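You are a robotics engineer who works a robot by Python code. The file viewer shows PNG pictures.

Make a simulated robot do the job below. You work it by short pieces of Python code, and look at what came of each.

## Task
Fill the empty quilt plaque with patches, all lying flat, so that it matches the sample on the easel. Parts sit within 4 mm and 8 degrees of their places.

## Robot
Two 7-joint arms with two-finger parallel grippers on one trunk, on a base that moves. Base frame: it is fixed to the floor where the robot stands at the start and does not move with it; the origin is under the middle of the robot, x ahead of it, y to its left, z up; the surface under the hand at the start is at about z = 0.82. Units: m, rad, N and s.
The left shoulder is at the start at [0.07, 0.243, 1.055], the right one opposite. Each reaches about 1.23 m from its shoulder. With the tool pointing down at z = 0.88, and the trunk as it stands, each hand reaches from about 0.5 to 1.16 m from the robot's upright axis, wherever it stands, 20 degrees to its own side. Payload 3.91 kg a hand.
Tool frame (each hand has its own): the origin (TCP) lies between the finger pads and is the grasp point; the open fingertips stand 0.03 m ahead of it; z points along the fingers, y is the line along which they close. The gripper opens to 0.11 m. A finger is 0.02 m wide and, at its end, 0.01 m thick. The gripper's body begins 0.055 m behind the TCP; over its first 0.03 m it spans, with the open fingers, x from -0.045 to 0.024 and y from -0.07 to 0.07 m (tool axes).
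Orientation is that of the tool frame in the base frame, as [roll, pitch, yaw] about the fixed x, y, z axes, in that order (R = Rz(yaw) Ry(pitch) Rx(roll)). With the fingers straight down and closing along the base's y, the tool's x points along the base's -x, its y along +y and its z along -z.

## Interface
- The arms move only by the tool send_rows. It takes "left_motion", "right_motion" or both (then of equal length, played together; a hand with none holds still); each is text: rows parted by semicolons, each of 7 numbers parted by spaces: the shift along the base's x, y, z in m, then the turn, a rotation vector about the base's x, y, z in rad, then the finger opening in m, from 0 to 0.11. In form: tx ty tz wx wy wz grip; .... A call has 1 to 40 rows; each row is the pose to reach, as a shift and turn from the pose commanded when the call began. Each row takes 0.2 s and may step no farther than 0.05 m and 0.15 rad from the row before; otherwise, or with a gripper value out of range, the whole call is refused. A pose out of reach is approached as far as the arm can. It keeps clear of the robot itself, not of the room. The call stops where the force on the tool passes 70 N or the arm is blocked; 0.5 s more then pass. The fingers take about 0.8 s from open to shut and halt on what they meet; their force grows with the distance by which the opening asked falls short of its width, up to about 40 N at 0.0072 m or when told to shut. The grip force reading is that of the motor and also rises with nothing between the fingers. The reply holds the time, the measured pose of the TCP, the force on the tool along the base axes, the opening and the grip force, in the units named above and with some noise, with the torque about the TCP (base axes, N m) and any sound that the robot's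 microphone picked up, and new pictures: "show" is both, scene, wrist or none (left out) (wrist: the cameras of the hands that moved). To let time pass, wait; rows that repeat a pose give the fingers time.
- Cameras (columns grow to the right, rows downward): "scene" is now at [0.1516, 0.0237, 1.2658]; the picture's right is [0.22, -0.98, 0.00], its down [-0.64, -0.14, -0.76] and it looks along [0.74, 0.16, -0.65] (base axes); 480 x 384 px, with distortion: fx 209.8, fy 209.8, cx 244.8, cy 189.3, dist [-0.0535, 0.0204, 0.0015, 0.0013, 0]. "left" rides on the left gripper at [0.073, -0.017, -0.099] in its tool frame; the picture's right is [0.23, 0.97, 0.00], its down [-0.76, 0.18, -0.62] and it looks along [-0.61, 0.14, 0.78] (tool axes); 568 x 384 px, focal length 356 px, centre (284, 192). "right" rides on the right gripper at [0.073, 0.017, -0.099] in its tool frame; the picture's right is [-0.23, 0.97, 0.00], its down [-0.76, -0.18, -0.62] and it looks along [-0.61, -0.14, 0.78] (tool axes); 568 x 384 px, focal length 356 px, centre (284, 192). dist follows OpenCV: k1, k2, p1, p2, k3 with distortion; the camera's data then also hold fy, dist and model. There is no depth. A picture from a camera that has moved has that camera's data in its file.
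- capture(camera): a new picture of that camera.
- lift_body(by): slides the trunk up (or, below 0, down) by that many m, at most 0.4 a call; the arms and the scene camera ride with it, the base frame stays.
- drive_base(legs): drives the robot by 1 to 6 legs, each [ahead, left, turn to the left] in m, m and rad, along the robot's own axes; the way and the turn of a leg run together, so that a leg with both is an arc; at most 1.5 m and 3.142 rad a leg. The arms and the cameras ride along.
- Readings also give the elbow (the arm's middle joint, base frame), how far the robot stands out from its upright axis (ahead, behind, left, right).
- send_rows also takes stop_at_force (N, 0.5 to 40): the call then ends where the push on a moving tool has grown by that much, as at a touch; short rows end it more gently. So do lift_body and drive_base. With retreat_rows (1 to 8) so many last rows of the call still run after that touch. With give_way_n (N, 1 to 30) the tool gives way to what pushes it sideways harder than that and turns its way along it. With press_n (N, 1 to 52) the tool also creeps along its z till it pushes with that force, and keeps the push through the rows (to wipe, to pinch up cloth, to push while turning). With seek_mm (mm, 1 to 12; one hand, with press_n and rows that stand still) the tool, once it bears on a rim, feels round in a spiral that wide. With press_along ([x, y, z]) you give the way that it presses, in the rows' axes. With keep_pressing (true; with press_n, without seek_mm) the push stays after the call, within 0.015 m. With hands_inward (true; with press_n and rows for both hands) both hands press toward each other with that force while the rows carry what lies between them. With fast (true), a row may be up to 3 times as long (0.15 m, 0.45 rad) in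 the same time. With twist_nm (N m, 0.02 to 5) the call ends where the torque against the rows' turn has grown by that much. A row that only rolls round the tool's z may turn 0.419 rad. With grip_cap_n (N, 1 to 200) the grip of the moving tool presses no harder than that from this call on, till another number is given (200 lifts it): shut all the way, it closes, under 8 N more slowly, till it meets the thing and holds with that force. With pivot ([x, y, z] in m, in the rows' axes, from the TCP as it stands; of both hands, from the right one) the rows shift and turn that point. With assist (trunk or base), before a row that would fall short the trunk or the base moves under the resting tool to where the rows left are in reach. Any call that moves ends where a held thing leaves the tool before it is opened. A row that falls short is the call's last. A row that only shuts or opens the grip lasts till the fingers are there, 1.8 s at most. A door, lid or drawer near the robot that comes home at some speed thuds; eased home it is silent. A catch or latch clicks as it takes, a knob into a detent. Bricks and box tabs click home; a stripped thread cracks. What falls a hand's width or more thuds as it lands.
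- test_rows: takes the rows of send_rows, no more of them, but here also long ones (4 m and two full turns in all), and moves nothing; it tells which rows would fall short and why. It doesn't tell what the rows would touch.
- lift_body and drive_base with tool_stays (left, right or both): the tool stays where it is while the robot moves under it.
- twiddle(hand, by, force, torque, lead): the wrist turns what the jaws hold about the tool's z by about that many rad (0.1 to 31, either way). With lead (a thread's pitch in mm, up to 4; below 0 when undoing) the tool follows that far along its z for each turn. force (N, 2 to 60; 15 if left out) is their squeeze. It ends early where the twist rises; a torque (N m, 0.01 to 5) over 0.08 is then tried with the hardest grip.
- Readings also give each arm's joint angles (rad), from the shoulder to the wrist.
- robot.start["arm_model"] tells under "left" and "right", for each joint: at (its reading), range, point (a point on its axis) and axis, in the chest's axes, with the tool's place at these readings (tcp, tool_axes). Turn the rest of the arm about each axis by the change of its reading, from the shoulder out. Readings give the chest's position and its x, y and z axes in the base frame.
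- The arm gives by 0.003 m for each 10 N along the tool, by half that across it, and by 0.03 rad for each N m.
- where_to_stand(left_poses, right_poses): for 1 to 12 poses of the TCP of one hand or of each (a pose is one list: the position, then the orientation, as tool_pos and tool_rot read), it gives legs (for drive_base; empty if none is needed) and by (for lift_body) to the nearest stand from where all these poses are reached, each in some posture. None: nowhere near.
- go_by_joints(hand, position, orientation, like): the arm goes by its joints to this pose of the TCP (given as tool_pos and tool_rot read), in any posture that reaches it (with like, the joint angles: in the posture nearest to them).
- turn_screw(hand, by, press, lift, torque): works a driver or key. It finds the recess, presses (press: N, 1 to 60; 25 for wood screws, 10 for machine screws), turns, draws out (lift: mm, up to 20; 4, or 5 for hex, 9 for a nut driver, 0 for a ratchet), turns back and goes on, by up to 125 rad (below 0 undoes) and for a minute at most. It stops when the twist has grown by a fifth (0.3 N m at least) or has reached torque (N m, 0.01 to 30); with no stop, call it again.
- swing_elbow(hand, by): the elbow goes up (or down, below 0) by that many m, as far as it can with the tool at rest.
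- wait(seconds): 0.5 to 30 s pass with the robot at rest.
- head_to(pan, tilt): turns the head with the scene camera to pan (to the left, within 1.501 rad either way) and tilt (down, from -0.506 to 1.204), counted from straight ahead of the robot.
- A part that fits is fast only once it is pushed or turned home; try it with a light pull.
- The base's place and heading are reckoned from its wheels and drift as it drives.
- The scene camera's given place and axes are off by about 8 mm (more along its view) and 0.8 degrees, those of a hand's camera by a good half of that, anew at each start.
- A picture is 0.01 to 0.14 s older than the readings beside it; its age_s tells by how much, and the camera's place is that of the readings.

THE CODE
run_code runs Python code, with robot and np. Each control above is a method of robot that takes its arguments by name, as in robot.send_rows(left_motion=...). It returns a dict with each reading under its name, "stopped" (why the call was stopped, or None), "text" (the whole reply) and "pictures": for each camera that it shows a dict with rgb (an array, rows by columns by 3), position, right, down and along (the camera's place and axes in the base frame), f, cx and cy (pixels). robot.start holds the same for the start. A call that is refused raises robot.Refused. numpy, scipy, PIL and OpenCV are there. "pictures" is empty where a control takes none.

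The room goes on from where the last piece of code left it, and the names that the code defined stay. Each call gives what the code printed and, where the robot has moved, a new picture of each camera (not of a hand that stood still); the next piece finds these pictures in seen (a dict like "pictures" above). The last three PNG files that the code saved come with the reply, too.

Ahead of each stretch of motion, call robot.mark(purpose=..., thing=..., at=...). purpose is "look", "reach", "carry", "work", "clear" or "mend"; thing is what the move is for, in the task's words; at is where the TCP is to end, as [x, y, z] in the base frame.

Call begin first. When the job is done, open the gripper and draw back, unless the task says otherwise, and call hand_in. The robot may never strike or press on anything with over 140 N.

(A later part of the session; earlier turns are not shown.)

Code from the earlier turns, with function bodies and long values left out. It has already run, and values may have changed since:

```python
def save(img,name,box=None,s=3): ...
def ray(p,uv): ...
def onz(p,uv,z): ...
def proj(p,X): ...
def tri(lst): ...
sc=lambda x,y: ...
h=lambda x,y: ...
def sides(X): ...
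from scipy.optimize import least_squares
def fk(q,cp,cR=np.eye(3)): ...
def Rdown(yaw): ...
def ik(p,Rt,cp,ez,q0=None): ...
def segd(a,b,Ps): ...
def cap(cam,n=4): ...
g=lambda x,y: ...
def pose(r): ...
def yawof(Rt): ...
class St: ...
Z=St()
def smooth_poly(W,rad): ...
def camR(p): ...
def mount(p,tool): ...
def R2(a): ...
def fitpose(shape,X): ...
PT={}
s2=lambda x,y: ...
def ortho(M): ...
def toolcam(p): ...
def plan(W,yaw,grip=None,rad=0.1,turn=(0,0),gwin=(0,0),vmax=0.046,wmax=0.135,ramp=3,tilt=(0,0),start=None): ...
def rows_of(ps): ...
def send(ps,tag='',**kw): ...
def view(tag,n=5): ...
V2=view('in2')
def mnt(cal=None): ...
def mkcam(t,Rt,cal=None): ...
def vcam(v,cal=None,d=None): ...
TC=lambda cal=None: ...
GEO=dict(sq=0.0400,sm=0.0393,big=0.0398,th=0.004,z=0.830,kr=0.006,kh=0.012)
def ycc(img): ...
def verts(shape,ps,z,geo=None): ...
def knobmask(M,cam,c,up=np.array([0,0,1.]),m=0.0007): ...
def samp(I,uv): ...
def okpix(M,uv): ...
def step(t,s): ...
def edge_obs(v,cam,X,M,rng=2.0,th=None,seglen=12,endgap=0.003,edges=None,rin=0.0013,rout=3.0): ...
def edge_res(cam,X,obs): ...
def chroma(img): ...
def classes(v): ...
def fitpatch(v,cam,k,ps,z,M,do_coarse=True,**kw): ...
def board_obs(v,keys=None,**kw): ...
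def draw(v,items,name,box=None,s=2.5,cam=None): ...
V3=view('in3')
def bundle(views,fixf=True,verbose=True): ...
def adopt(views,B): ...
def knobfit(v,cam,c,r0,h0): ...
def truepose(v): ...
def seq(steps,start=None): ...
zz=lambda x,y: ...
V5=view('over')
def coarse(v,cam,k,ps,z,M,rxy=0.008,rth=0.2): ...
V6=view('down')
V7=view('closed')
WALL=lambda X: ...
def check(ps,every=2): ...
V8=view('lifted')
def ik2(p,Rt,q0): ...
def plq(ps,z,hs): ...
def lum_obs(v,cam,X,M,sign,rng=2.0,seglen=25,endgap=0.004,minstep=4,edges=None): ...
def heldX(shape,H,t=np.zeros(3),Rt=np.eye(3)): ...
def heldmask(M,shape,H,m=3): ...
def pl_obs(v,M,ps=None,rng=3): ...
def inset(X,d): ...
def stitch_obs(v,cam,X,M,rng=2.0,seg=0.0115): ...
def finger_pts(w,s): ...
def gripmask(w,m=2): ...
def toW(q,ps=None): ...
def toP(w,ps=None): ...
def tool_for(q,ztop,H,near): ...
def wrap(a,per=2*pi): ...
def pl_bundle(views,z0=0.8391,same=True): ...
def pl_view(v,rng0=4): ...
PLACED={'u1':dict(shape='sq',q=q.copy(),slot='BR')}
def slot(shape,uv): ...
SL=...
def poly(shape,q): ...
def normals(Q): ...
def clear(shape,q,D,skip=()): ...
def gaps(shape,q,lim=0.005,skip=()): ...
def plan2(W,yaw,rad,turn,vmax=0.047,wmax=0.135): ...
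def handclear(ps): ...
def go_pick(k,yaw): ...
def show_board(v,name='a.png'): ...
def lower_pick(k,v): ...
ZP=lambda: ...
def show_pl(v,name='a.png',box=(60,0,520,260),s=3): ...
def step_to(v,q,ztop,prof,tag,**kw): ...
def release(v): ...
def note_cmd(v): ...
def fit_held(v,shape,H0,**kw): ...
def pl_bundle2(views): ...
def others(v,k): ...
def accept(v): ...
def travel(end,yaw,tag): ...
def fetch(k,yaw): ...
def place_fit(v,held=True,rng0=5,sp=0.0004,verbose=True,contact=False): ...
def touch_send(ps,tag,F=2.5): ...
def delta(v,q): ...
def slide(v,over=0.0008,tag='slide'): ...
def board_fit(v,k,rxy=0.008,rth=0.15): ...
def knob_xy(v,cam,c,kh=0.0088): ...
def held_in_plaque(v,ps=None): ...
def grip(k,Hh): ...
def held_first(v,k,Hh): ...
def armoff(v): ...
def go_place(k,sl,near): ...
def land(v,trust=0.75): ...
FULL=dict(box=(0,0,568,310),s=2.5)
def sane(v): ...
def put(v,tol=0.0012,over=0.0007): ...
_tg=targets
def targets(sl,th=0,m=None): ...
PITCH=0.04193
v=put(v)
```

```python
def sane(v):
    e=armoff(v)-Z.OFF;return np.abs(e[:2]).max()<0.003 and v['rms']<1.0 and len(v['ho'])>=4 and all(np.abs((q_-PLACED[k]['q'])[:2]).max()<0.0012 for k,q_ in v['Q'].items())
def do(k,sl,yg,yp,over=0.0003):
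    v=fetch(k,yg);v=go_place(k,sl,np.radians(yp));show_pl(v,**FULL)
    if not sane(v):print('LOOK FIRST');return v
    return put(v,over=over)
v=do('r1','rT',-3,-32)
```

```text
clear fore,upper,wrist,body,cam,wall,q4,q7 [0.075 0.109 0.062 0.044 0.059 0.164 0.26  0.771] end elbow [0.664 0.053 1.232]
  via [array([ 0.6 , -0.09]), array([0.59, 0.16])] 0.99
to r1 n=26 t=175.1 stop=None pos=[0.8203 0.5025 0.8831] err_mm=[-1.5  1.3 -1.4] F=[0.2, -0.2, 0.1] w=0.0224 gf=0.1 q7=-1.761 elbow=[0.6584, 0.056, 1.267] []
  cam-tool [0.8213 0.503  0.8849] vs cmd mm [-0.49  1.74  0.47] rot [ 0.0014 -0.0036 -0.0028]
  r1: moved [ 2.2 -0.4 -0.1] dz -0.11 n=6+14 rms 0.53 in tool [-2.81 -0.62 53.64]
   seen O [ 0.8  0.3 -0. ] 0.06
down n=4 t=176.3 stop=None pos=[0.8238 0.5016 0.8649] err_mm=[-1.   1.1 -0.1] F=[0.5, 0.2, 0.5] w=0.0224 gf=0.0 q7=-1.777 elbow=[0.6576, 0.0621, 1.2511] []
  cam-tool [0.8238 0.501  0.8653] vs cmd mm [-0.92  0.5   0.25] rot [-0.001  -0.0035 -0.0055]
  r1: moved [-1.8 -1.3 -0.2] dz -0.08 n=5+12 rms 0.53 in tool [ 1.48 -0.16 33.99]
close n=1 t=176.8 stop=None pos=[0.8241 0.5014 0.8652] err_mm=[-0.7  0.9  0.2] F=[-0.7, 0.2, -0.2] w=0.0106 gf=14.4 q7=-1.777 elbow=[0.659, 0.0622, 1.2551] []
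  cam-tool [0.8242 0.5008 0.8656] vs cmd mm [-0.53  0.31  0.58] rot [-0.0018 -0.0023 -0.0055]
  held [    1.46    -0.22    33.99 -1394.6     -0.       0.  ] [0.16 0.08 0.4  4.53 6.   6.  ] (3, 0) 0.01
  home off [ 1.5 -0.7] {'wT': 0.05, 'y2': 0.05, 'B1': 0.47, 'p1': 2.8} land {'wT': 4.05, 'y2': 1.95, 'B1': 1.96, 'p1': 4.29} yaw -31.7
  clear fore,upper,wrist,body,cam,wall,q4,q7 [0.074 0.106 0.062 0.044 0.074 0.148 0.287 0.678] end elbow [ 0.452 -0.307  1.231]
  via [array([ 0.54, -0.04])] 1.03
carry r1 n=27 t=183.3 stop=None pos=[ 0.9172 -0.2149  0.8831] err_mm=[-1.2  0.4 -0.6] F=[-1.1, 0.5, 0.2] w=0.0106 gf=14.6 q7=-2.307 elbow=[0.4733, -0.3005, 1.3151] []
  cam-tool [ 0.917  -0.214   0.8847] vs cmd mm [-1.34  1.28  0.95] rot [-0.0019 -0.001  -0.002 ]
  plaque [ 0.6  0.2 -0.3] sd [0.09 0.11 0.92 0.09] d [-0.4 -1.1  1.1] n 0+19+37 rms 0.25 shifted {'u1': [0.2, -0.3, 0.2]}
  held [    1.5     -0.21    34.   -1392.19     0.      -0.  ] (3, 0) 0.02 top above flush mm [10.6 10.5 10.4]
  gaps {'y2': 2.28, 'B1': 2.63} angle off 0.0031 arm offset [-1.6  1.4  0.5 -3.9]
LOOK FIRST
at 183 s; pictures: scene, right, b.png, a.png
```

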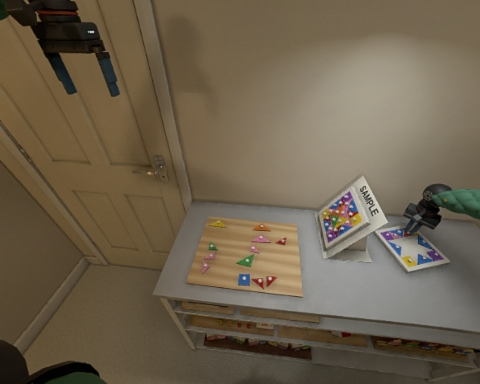

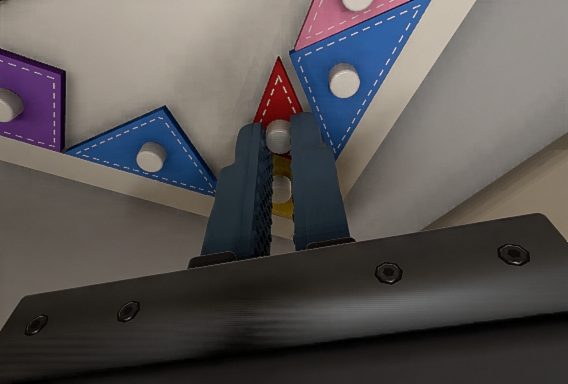

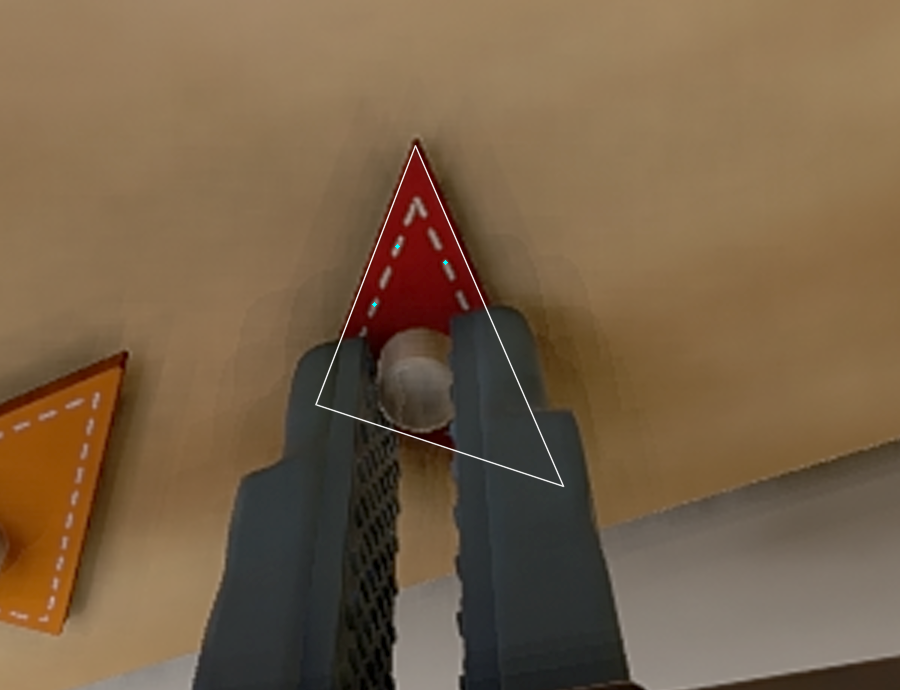

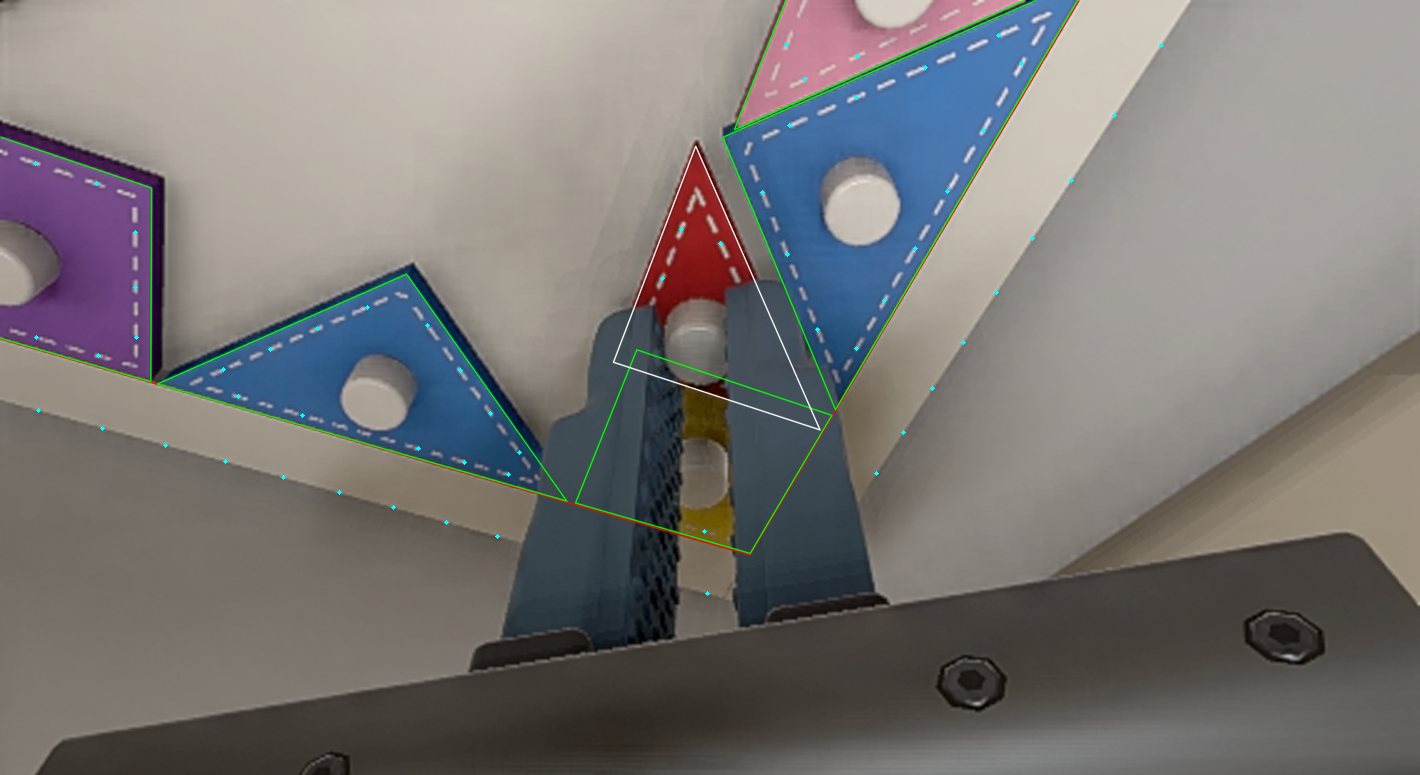

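```python
def sane(v):
    e=armoff(v)-Z.OFF;return np.abs(e[:2]).max()<0.003 and v['rms']<1.0 and len(v['ho'])>=3 and abs(v['H'][1]+.0002)<.0004 and all(np.abs((q_-PLACED[k]['q'])[:2]).max()<0.0012 for k,q_ in v['Q'].items())
v=put(v,over=0.0003);assert 'r1' in PLACED
v=do('p2','pR',20,-45)
```

```text
move [0.73 0.16] [ 0.0012 -0.0001 -0.0028]
land n=10 t=185.5 stop=stopped in row 9 (right hand): the force on the tool changed by as much as was asked; the commanded pose now lies on the row's line, as far along as the tool got pos=[ 0.9188 -0.2138  0.873 ] err_mm=[-0.3  1.3  5.3] F=[0.8, 0.3, 0.8] w=0.0106 gf=14.7 q7=-2.313 elbow=[0.4791, -0.2972, 1.3103] []
  cam-tool [ 0.918  -0.2128  0.8726] vs cmd mm [-1.12  2.3   4.94] rot [-0.0021 -0.0016  0.0004]
  free height fit mm -0.4 sd 0.22
  plaque [-0.6 -0.4 -1.3] sd [0.14 0.12 1.06 0.16] d [ 0.9 -0.5  2.3] n 0+18+34 rms 0.26 shifted {}
  held [    1.49    -0.21    33.99 -1391.43     0.      -0.  ] (3, 0) 0.02 top above flush mm [-0.2 -0.2 -0.2]
  gaps {'wT': 2.87, 'y2': 3.16, 'B1': 0.48, 'p1': 2.79} angle off 0.0045 arm offset [-0.4  3.1  5.8 -0.5]
  move [ 4.15 -1.74] [ 0.0006 -0.0003 -0.0045]
slide n=3 t=186.5 stop=None pos=[ 0.9208 -0.2157  0.8724] err_mm=[-2.4  1.2 -0.2] F=[0.5, 0.4, 1.8] w=0.0106 gf=14.8 q7=-2.316 elbow=[0.48, -0.2943, 1.3095] []
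  cam-tool [ 0.9224 -0.2149  0.8731] vs cmd mm [-0.81  2.01  0.48] rot [-0.0039  0.002  -0.0046]
  plaque [ 0.2  0.6 -9.2] sd [0.08 0.11 0.99 0.08] d [ 0.2 -0.5  0. ] n 0+17+34 rms 0.36 shifted {'y2': [-0.0, -0.4, -0.1]}
  held [    1.49    -0.21    33.99 -1391.18     0.      -0.  ] (3, 0) 0.01 top above flush mm [-0.4 -0.5 -0.4]
  gaps {'wT': 0.26, 'y2': -0.56, 'B1': 1.38, 'p1': 3.63} to home [0.25 0.65] -0.0036
open n=1 t=187.0 stop=None pos=[ 0.923  -0.2141  0.87  ] err_mm=[-0.2  2.8 -2.6] F=[0.0, -0.2, 0.2] w=0.0227 gf=0.2 q7=-2.316 elbow=[0.4833, -0.2952, 1.3081] []
  cam-tool [ 0.9233 -0.2146  0.8717] vs cmd mm [ 0.09  2.25 -0.95] rot [-0.0032  0.0038 -0.0051]
  plaque [0.7 0.2 2.1] sd [0.08 0.11 1.05 0.08] d [ 0.7 -1.3 -0.3] n 0+16+39 rms 0.25 shifted {}
  placed r1 off nominal mm [ 1.28 -1.06] deg -0.3 {'wT': 0.34, 'y2': -0.01, 'B1': 1.02, 'p1': 3.17}
  clear fore,upper,wrist,body,cam,wall,q4,q7 [0.076 0.111 0.064 0.051 0.093 0.142 0.313 0.674] end elbow [ 0.647 -0.032  1.232]
  via [array([ 0.58, -0.09])] 0.92
to p2 n=25 t=192.9 stop=None pos=[0.7103 0.4406 0.8835] err_mm=[-1.7  1.7 -0.8] F=[-0.2, -0.7, 0.4] w=0.0227 gf=0.2 q7=-1.95 elbow=[0.6466, -0.02, 1.2763] []
  cam-tool [0.7096 0.4416 0.8846] vs cmd mm [-2.44  2.77  0.36] rot [-0.0035 -0.0023 -0.0017]
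  p2: moved [-0.5 -0.4  0.1] dz -0.54 n=8+16 rms 1.00 in tool [-1.26 -1.97 52.93]
   seen r2 [2.5 0.4 0.2] 0.16
down n=4 t=194.1 stop=None pos=[0.7121 0.4381 0.8644] err_mm=[-1.9  0.8 -1.2] F=[1.0, -0.2, 0.5] w=0.0227 gf=0.0 q7=-1.962 elbow=[0.645, -0.0173, 1.2666] []
  cam-tool [0.7142 0.439  0.8647] vs cmd mm [ 0.19  1.71 -0.88] rot [-0.0024 -0.0001 -0.0042]
  p2: moved [ 1.8 -0.  -0.2] dz 0.43 n=6+10 rms 0.89 in tool [ 0.4   1.34 33.94]
close n=1 t=195.0 stop=None pos=[0.7125 0.4376 0.8648] err_mm=[-1.5  0.3 -0.8] F=[-0.6, -0.2, 1.3] w=0.0103 gf=20.2 q7=-1.958 elbow=[0.6463, -0.0198, 1.2649] []
  cam-tool [0.7135 0.4379 0.8654] vs cmd mm [-0.5   0.65 -0.13] rot [-0.0031 -0.0076 -0.0012]
  held [   0.37   -0.3    33.96 1978.98    0.08   -0.14] [0.18 0.12 0.4  2.89 5.54 5.8 ] (4, 4) 0.17
  home off [ 1.2 -1.5] {'wR': 0.05, 'y2': 0.06, 'B2': 0.72, 'r1': 1.14} land {'wR': 3.65, 'y2': 1.96, 'B2': 1.93, 'r1': 2.55} yaw -45.0
  clear fore,upper,wrist,body,cam,wall,q4,q7 [0.074 0.107 0.062 0.044 0.082 0.147 0.295 0.87 ] end elbow [ 0.436 -0.318  1.231]
  via [array([0.61, 0.16]), array([ 0.62, -0.09])] 0.92
carry p2 n=25 t=201.0 stop=None pos=[ 0.9061 -0.2436  0.8835] err_mm=[ 0.1  2.3 -0.2] F=[-0.1, -0.2, 1.0] w=0.0107 gf=20.8 q7=-2.112 elbow=[0.4578, -0.3101, 1.3147] []
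  cam-tool [ 0.9049 -0.2425  0.8845] vs cmd mm [-1.11  3.46  0.85] rot [-0.0068  0.0006 -0.0037]
  plaque [-1.6  1.2 -0.3] sd [0.14 0.11 0.84 0.11] d [-0.5 -1.6  0. ] n 0+21+44 rms 0.32 shifted {'B4': [0.2, -0.3, 0.1]}
  held [   0.4    -0.24   33.93 1975.44    2.03   -1.56] (4, 3) 1.24 top above flush mm [10.2 10.4 10.6]
  gaps {'wR': 3.6, 'y2': 1.03, 'B2': 2.47, 'r1': 1.62} angle off -0.0028 arm offset [ 0.5  2.4  0.3 -2.6]
  move [-0.19 -0.15] [ 0.0044 -0.0004  0.0031]
land n=10 t=203.2 stop=stopped in row 9 (right hand): the force on the tool changed by as much as was asked; the commanded pose now lies on the row's line, as far along as the tool got pos=[ 0.9054 -0.2439  0.8733] err_mm=[-0.4  2.2  5.5] F=[1.2, 0.8, -0.3] w=0.0107 gf=20.9 q7=-2.126 elbow=[0.462, -0.3121, 1.3102] []
  cam-tool [ 0.9055 -0.2439  0.8721] vs cmd mm [-0.38  2.18  4.27] rot [-0.0029  0.0033 -0.0055]
  free height fit mm -0.0 sd 0.11
  plaque [ 0.1 -0.7  0.9] sd [0.13 0.08 0.82 0.1 ] d [ 1.5 -0.8  1.2] n 0+21+45 rms 0.27 shifted {}
  held [   0.43   -0.29   33.93 1975.66    1.98   -1.54] (4, 0) 0.07 top above flush mm [-0.1  0.1 -0.1]
  gaps {'wR': 4.21, 'y2': 1.74, 'B2': 2.38, 'r1': 2.35} angle off -0.0024 arm offset [-0.   2.7  5.8 -5.5]
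  move [ 3.37 -3.4 ] [ 0.0007 -0.0018  0.0024]
slide n=3 t=203.8 stop=None pos=[ 0.9083 -0.2471  0.8737] err_mm=[-0.9  2.4  1.3] F=[-1.7, 0.6, 0.6] w=0.0107 gf=21.0 q7=-2.145 elbow=[0.4648, -0.306, 1.3068] []
  cam-tool [ 0.9084 -0.2477  0.874 ] vs cmd mm [-0.79  1.78  1.65] rot [-0.0014 -0.0013 -0.0011]
  plaque [ 0.4 -1.2 -1.2] sd [0.12 0.08 0.8  0.1 ] d [-0.4 -0.9  0.9] n 0+21+42 rms 0.24 shifted {}
  held [   0.41   -0.27   33.93 1973.7     2.01   -1.58] (4, 0) 0.05 top above flush mm [ 0.  -0.1  0. ]
  gaps {'wR': 0.43, 'y2': 0.05, 'B2': 0.95, 'r1': 0.82} to home [ 0.15 -0.32] -0.0043
open n=1 t=204.7 stop=None pos=[ 0.9086 -0.2477  0.8738] err_mm=[-0.6  1.8  1.4] F=[1.1, -0.5, -0.4] w=0.0223 gf=0.0 q7=-2.149 elbow=[0.4648, -0.306, 1.3068] []
  cam-tool [ 0.9103 -0.2471  0.8736] vs cmd mm [1.14 2.37 1.2 ] rot [-0.0005 -0.0014 -0.0008]
  plaque [ 1.5  0.3 -0.6] sd [0.14 0.08 0.88 0.12] d [-0.8 -1.3  2.7] n 0+20+48 rms 0.34 shifted {'p2': [0.1, -0.4, -0.2]}
  placed p2 off nominal mm [ 1.25 -1.59] deg 0.09 {'wR': -0.02, 'y2': 0.05, 'B2': 0.73, 'r1': 1.13}
at 205 s; pictures: scene, right, b.png, a.png, c.png
```

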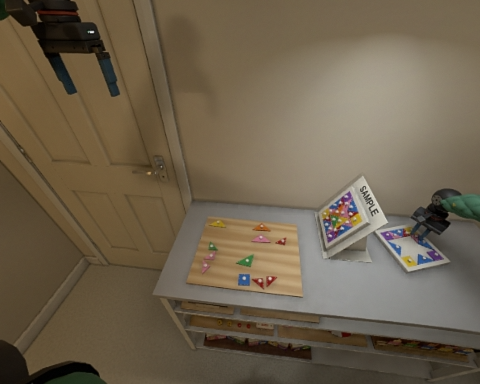

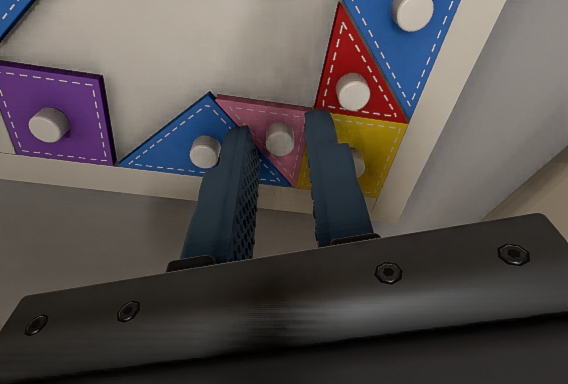

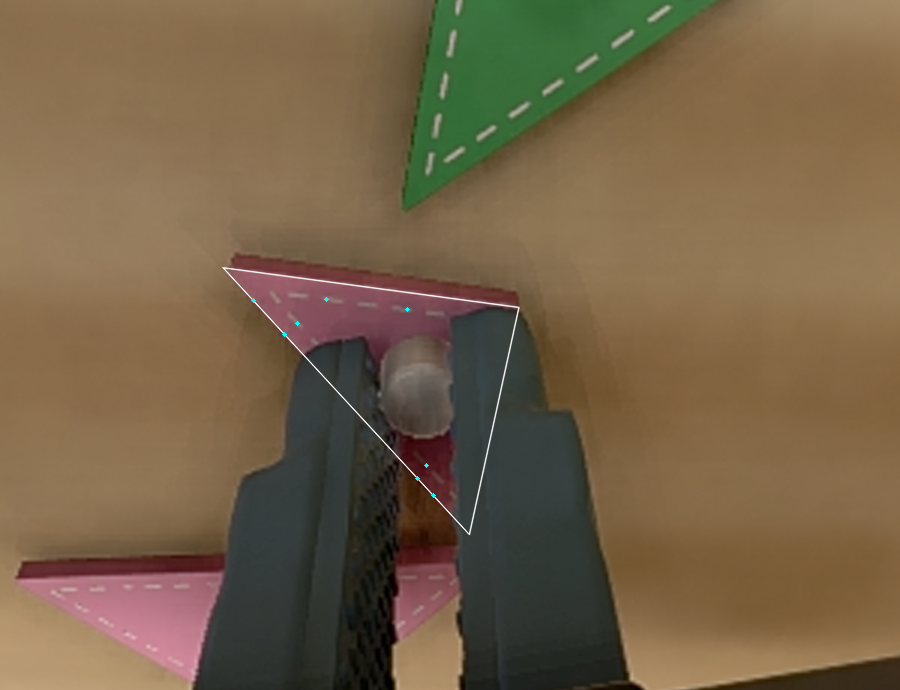

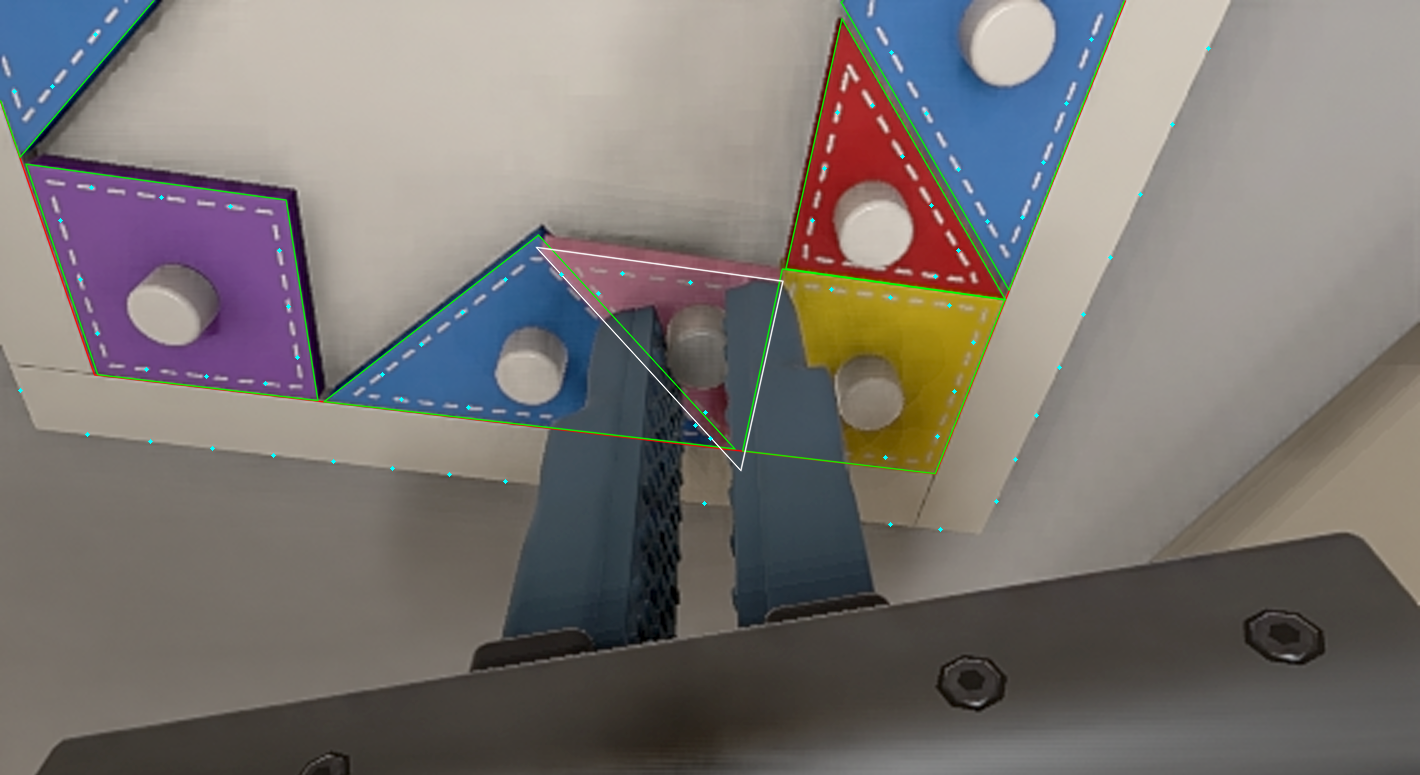

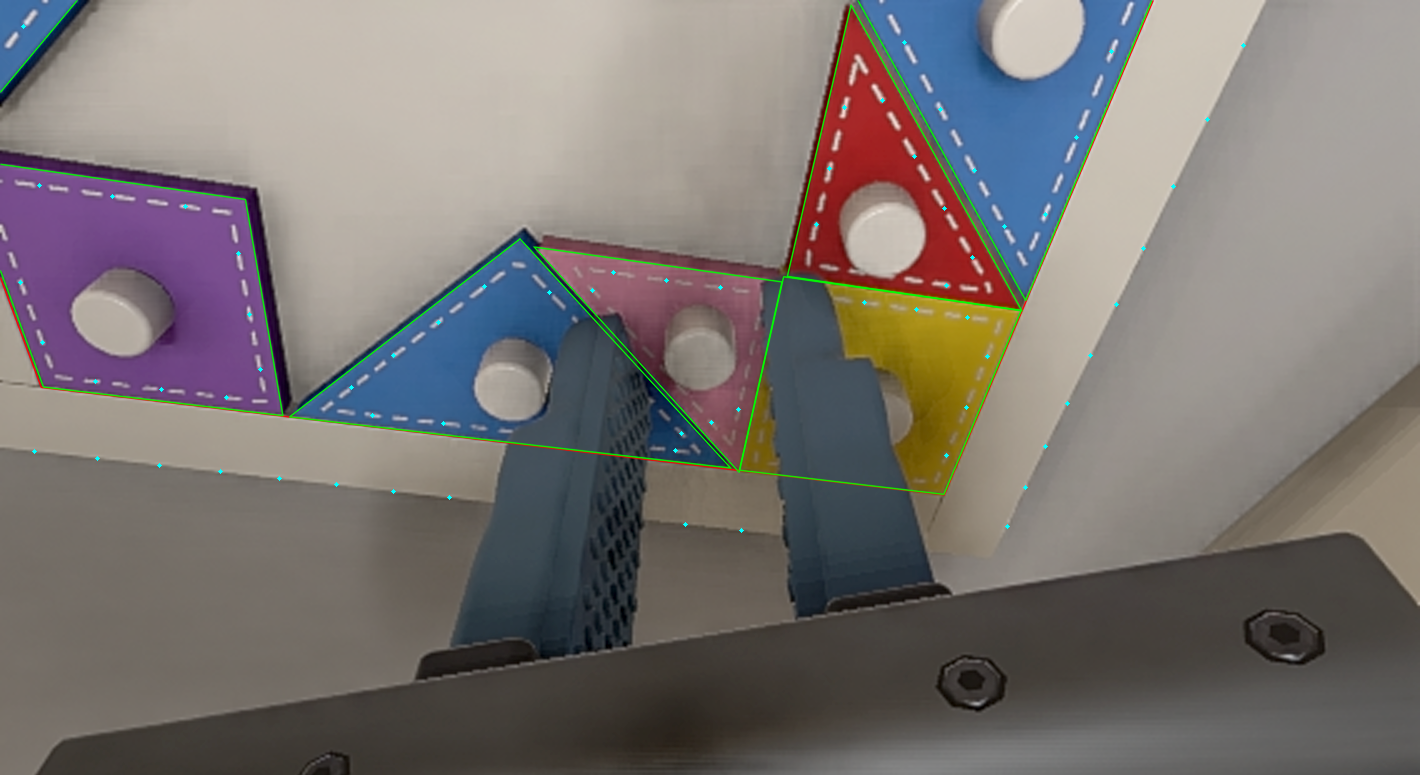

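```python
v=do('r2','rR',15,-47);assert 'r2' in PLACED
v=do('p4','pB',-80,-29)
```

```text
clear fore,upper,wrist,body,cam,wall,q4,q7 [0.074 0.163 0.062 0.043 0.085 0.145 0.297 0.85 ] end elbow [ 0.609 -0.125  1.232]
  via [array([ 0.62, -0.09]), array([0.61, 0.16])] 0.84
to r2 n=23 t=210.2 stop=None pos=[0.7735 0.3229 0.8842] err_mm=[ 0.6  1.5 -0.2] F=[-0.1, -0.6, -0.5] w=0.0223 gf=0.1 q7=-2.072 elbow=[0.6188, -0.11, 1.2908] []
  cam-tool [0.7736 0.3241 0.8851] vs cmd mm [0.7  2.73 0.72] rot [-0.0029  0.0011 -0.0026]
  r2: moved [ 2.8 -0.2  0.2] dz 0.20 n=6+12 rms 0.44 in tool [-0.93 -0.95 54.13]
down n=4 t=211.4 stop=None pos=[0.7728 0.3218 0.8642] err_mm=[-1.2  1.2 -0.3] F=[0.3, 0.5, -0.8] w=0.0223 gf=0.1 q7=-2.077 elbow=[0.6196, -0.1066, 1.2831] []
  cam-tool [0.7732 0.3215 0.8638] vs cmd mm [-0.76  0.87 -0.66] rot [-0.0029  0.0039 -0.005 ]
  r2: moved [-1.8 -0.4 -0.2] dz 1.34 n=3+9 rms 0.50 in tool [-0.17  1.6  33.96]
close n=1 t=212.3 stop=None pos=[0.7726 0.3219 0.8646] err_mm=[-1.4  1.3  0.1] F=[0.2, 0.0, 1.5] w=0.0105 gf=20.5 q7=-2.072 elbow=[0.6196, -0.1066, 1.2831] []
  cam-tool [0.7736 0.3216 0.8644] vs cmd mm [-0.39  1.06 -0.02] rot [-0.0016 -0.006  -0.0041]
  held [   -0.23    -0.26    33.88 -2690.87    -0.36     0.41] [0.18 0.07 0.32 3.75 5.91 5.42] (3, 4) 0.33
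  home off [-0.8 -1.5] {'wR': 0.05, 'u1': 0.09, 'B2': 0.28, 'p2': 2.61} land {'wR': 4.25, 'u1': 1.89, 'B2': 1.97, 'p2': 4.31} yaw -47.4
  clear fore,upper,wrist,body,cam,wall,q4,q7 [0.072 0.159 0.065 0.046 0.101 0.2   0.299 0.885] end elbow [ 0.384 -0.349  1.231]
  via [array([0.61, 0.16]), array([ 0.62, -0.09])] 0.82
carry r2 n=23 t=218.0 stop=None pos=[ 0.8524 -0.2675  0.8831] err_mm=[-0.   0.5 -0.5] F=[0.2, 0.3, 0.7] w=0.0105 gf=21.0 q7=-2.044 elbow=[0.4133, -0.3427, 1.3243] []
  cam-tool [ 0.8531 -0.2668  0.8832] vs cmd mm [ 0.71  1.23 -0.46] rot [-0.0062 -0.0021 -0.0032]
  plaque [ 0.6 -0.2  0.9] sd [0.1  0.1  0.78 0.07] d [ 0.1 -1.2  0.1] n 0+20+57 rms 0.28 shifted {}
  held [   -0.22    -0.22    34.   -2691.78     0.21     1.3 ] (3, 4) 0.17 top above flush mm [9.5 9.8 9.4]
  gaps {'wR': 3.62, 'u1': 1.95, 'B2': 1.5, 'p2': 3.83} angle off 0.0003 arm offset [ 0.   1.7 -0.4 -2.9]
  move [0.02 0.28] [0.0026 0.0004 0.0002]
land n=10 t=220.2 stop=stopped in row 9 (right hand): the force on the tool changed by as much as was asked; the commanded pose now lies on the row's line, as far along as the tool got pos=[ 0.8528 -0.2659  0.8732] err_mm=[0.4 1.8 4.6] F=[0.3, 0.6, -0.2] w=0.0105 gf=20.8 q7=-2.046 elbow=[0.4169, -0.3418, 1.3166] []
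  cam-tool [ 0.8537 -0.2645  0.8724] vs cmd mm [1.26 3.26 3.81] rot [-0.0082 -0.0033 -0.002 ]
  free height fit mm -0.5 sd 0.08
  plaque [0.3 0.9 1.6] sd [0.1  0.11 0.88 0.08] d [ 0.8 -2.3  0.7] n 0+17+59 rms 0.41 shifted {}
  held [   -0.23    -0.19    34.   -2692.16     0.2      1.3 ] (3, 0) 0.04 top above flush mm [-0.5 -0.3 -0.6]
  gaps {'wR': 4.53, 'u1': 2.95, 'B2': 1.31, 'p2': 3.71} angle off 0.0002 arm offset [ 0.7  2.6  4.7 -2.7]
  move [-0.84 -5.65] [ 0.0028  0.0005 -0.0002]
slide n=3 t=221.1 stop=None pos=[ 0.8517 -0.2716  0.8732] err_mm=[ 0.1  1.8 -0.1] F=[-2.1, 1.8, 0.4] w=0.0105 gf=20.3 q7=-2.068 elbow=[0.4148, -0.3443, 1.3155] []
  cam-tool [ 0.8507 -0.2706  0.8733] vs cmd mm [-0.84  2.78  0.03] rot [-0.0022  0.0011 -0.0044]
  plaque [-1.3  0.2 -1.2] sd [0.1  0.1  0.86 0.09] d [-0.  -2.2 -1. ] n 0+17+57 rms 0.35 shifted {'u1': [-0.5, -0.1, -0.0]}
  held [   -0.23    -0.15    34.   -2692.82     0.18     1.28] (3, 0) 0.04 top above flush mm [-0.4 -0.5 -0.4]
  gaps {'wR': 0.17, 'u1': -0.51, 'B2': 0.66, 'p2': 2.98} to home [ 0.58 -0.1 ] 0.0008
open n=1 t=221.6 stop=None pos=[ 0.851  -0.2726  0.8722] err_mm=[-0.6  0.8 -1.1] F=[0.6, 0.5, 0.1] w=0.0221 gf=0.0 q7=-2.07 elbow=[0.4148, -0.3443, 1.3155] []
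  cam-tool [ 0.8518 -0.2722  0.8739] vs cmd mm [0.21 1.18 0.63] rot [-0.0005  0.0011 -0.0036]
  plaque [-0.2 -0.2  0.6] sd [0.1  0.1  0.87 0.09] d [-0.2 -2.7  1.2] n 0+16+61 rms 0.33 shifted {'r2': [-0.1, -0.3, -0.1]}
  placed r2 off nominal mm [-1.33 -1.53] deg -0.09 {'wR': 0.04, 'u1': 0.01, 'B2': 0.61, 'p2': 2.87}
  clear fore,upper,wrist,body,cam,wall,q4,q7 [0.092 0.121 0.082 0.056 0.077 0.202 0.205 0.925] end elbow [0.668 0.135 1.232]
  via [array([ 0.56, -0.04])] 1.06
to p4 n=28 t=228.2 stop=None pos=[0.588  0.6025 0.8839] err_mm=[ 0.2 -0.5 -0.1] F=[0.3, -0.9, 0.2] w=0.0221 gf=0.1 q7=0.021 elbow=[0.6422, 0.1131, 1.1885] []
  cam-tool [0.5891 0.6038 0.8838] vs cmd mm [ 1.33  0.81 -0.24] rot [-0.0039 -0.0004 -0.0005]
  p4: moved [ 9.9 -1.2  0.2] dz 0.19 n=7+16 rms 0.66 in tool [-0.96  8.17 52.8 ]
   seen p3 [ 1.4  0.5 -0.2] 0.04
down n=4 t=229.6 stop=None pos=[0.5969 0.6053 0.8653] err_mm=[ 0.9  2.  -0.1] F=[-0.1, 1.1, 0.8] w=0.0221 gf=0.0 q7=-0.003 elbow=[0.6351, 0.1138, 1.1787] []
  cam-tool [0.597  0.6041 0.8655] vs cmd mm [1.   0.88 0.03] rot [-0.0035  0.0003  0.0004]
  p4: moved [-0.7 -0.1 -0.1] dz -0.03 n=3+4 rms 0.26 in tool [ 0.02 -0.38 34.24]
close n=1 t=230.4 stop=None pos=[0.5972 0.6051 0.8658] err_mm=[1.2 1.8 0.4] F=[-0.4, -0.6, -0.3] w=0.0104 gf=15.6 q7=-0.003 elbow=[0.6371, 0.1154, 1.1784] []
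  cam-tool [0.5973 0.6039 0.8659] vs cmd mm [1.28 0.6  0.5 ] rot [-0.0043  0.0013  0.0003]
  held [  0.12  -0.19  34.31 132.94  -0.29   0.18] [0.16 0.09 0.31 4.45 5.78 5.98] (3, 4) 0.13
  home off [-1.5 -1.2] {'wB': 0.05, 'u1': 0.02, 'B4': 0.57, 'r2': 0.94} land {'wB': 3.85, 'u1': 1.92, 'B4': 1.91, 'r2': 2.84} yaw -29.2
  clear fore,upper,wrist,body,cam,wall,q4,q7 [0.081 0.121 0.069 0.045 0.101 0.252 0.236 0.663] end elbow [ 0.358 -0.361  1.232]
  via [array([ 0.58, -0.04])] 1.03
carry p4 n=27 t=236.9 stop=None pos=[ 0.8202 -0.2535  0.882 ] err_mm=[-1.8  3.4 -2.3] F=[-0.6, -0.1, 0.2] w=0.0104 gf=15.7 q7=-2.302 elbow=[0.3909, -0.3564, 1.3303] []
  cam-tool [ 0.8192 -0.255   0.8844] vs cmd mm [-2.82  1.89  0.04] rot [-0.0022 -0.0008 -0.0043]
  plaque [-1.6  0.  -0.2] sd [0.1  0.17 0.9  0.09] d [-0.9 -2.6  1.1] n 0+11+53 rms 0.41 shifted {}
  held [  0.16  -0.15  34.37 133.05  -0.33   0.27] (3, 4) 0.18 top above flush mm [9.4 9.2 9.4]
  gaps {'wB': 2.56, 'u1': 2.04, 'B4': 0.92, 'r2': 2.97} angle off 0.0002 arm offset [-1.2  1.9 -0.9 -3.5]
  move [ 0.32 -0.  ] [ 0.0017 -0.0001 -0.0002]
land n=10 t=239.2 stop=stopped in row 9 (right hand): the force on the tool changed by as much as was asked; the commanded pose now lies on the row's line, as far along as the tool got pos=[ 0.8226 -0.2559  0.8744] err_mm=[0.3 1.  4.9] F=[-0.3, 0.0, -0.4] w=0.0104 gf=15.0 q7=-2.306 elbow=[0.3941, -0.3547, 1.329] []
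  cam-tool [ 0.8237 -0.2537  0.8732] vs cmd mm [1.35 3.15 3.69] rot [-0.0033  0.0005 -0.004 ]
  free height fit mm -0.0 sd 0.08
  plaque [ 1.2  0.5 -0.5] sd [0.09 0.13 0.85 0.07] d [ 0.9 -2.   1.9] n 0+11+45 rms 0.33 shifted {}
  held [  0.16  -0.14  34.37 133.27  -0.33   0.27] (3, 0) 0.01 top above flush mm [-0.  -0.1  0.1]
  gaps {'wB': 4.95, 'u1': 1.92, 'B4': 2.77, 'r2': 2.88} angle off 0.0009 arm offset [ 0.7  2.7  4.6 -2.9]
  move [-3.99 -3.92] [ 0.0013 -0.0009 -0.0009]
slide n=3 t=240.0 stop=None pos=[ 0.8178 -0.2575  0.8739] err_mm=[-0.5  3.3 -1. ] F=[1.6, 1.4, -0.5] w=0.0104 gf=15.3 q7=-2.309 elbow=[0.3922, -0.3589, 1.3278] []
  cam-tool [ 0.8192 -0.2587  0.8741] vs cmd mm [ 0.84  2.05 -0.8 ] rot [-0.0062  0.0018 -0.0024]
  plaque [ 0.7 -1.4 -0.1] sd [0.09 0.16 0.86 0.13] d [ 0.1 -1.2 -0.9] n 0+11+40 rms 0.29 shifted {}
  held [  0.17  -0.11  34.37 132.65  -0.33   0.26] (3, 0) 0.04 top above flush mm [0.2 0.  0.2]
  gaps {'wB': -0.32, 'u1': 0.61, 'B4': -0.08, 'r2': 1.62} to home [ 0.38 -0.59] -0.0008
open n=1 t=240.9 stop=None pos=[ 0.8177 -0.2588  0.874 ] err_mm=[-0.6  2.  -0.9] F=[0.5, -0.4, -0.2] w=0.0225 gf=0.0 q7=-2.309 elbow=[0.3922, -0.3589, 1.3278] []
  cam-tool [ 0.8189 -0.2591  0.8736] vs cmd mm [ 0.54  1.69 -1.28] rot [-0.0057  0.0028 -0.0025]
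  plaque [ 0.4 -0.7  0.3] sd [0.09 0.15 0.84 0.08] d [0.2 0.3 0.3] n 0+10+45 rms 0.23 shifted {}
  placed p4 off nominal mm [-1.81 -0.68] deg 0.02 {'wB': -0.25, 'u1': 0.51, 'B4': 0.14, 'r2': 1.55}
at 241 s; pictures: scene, right, b.png, a.png, c.png
```

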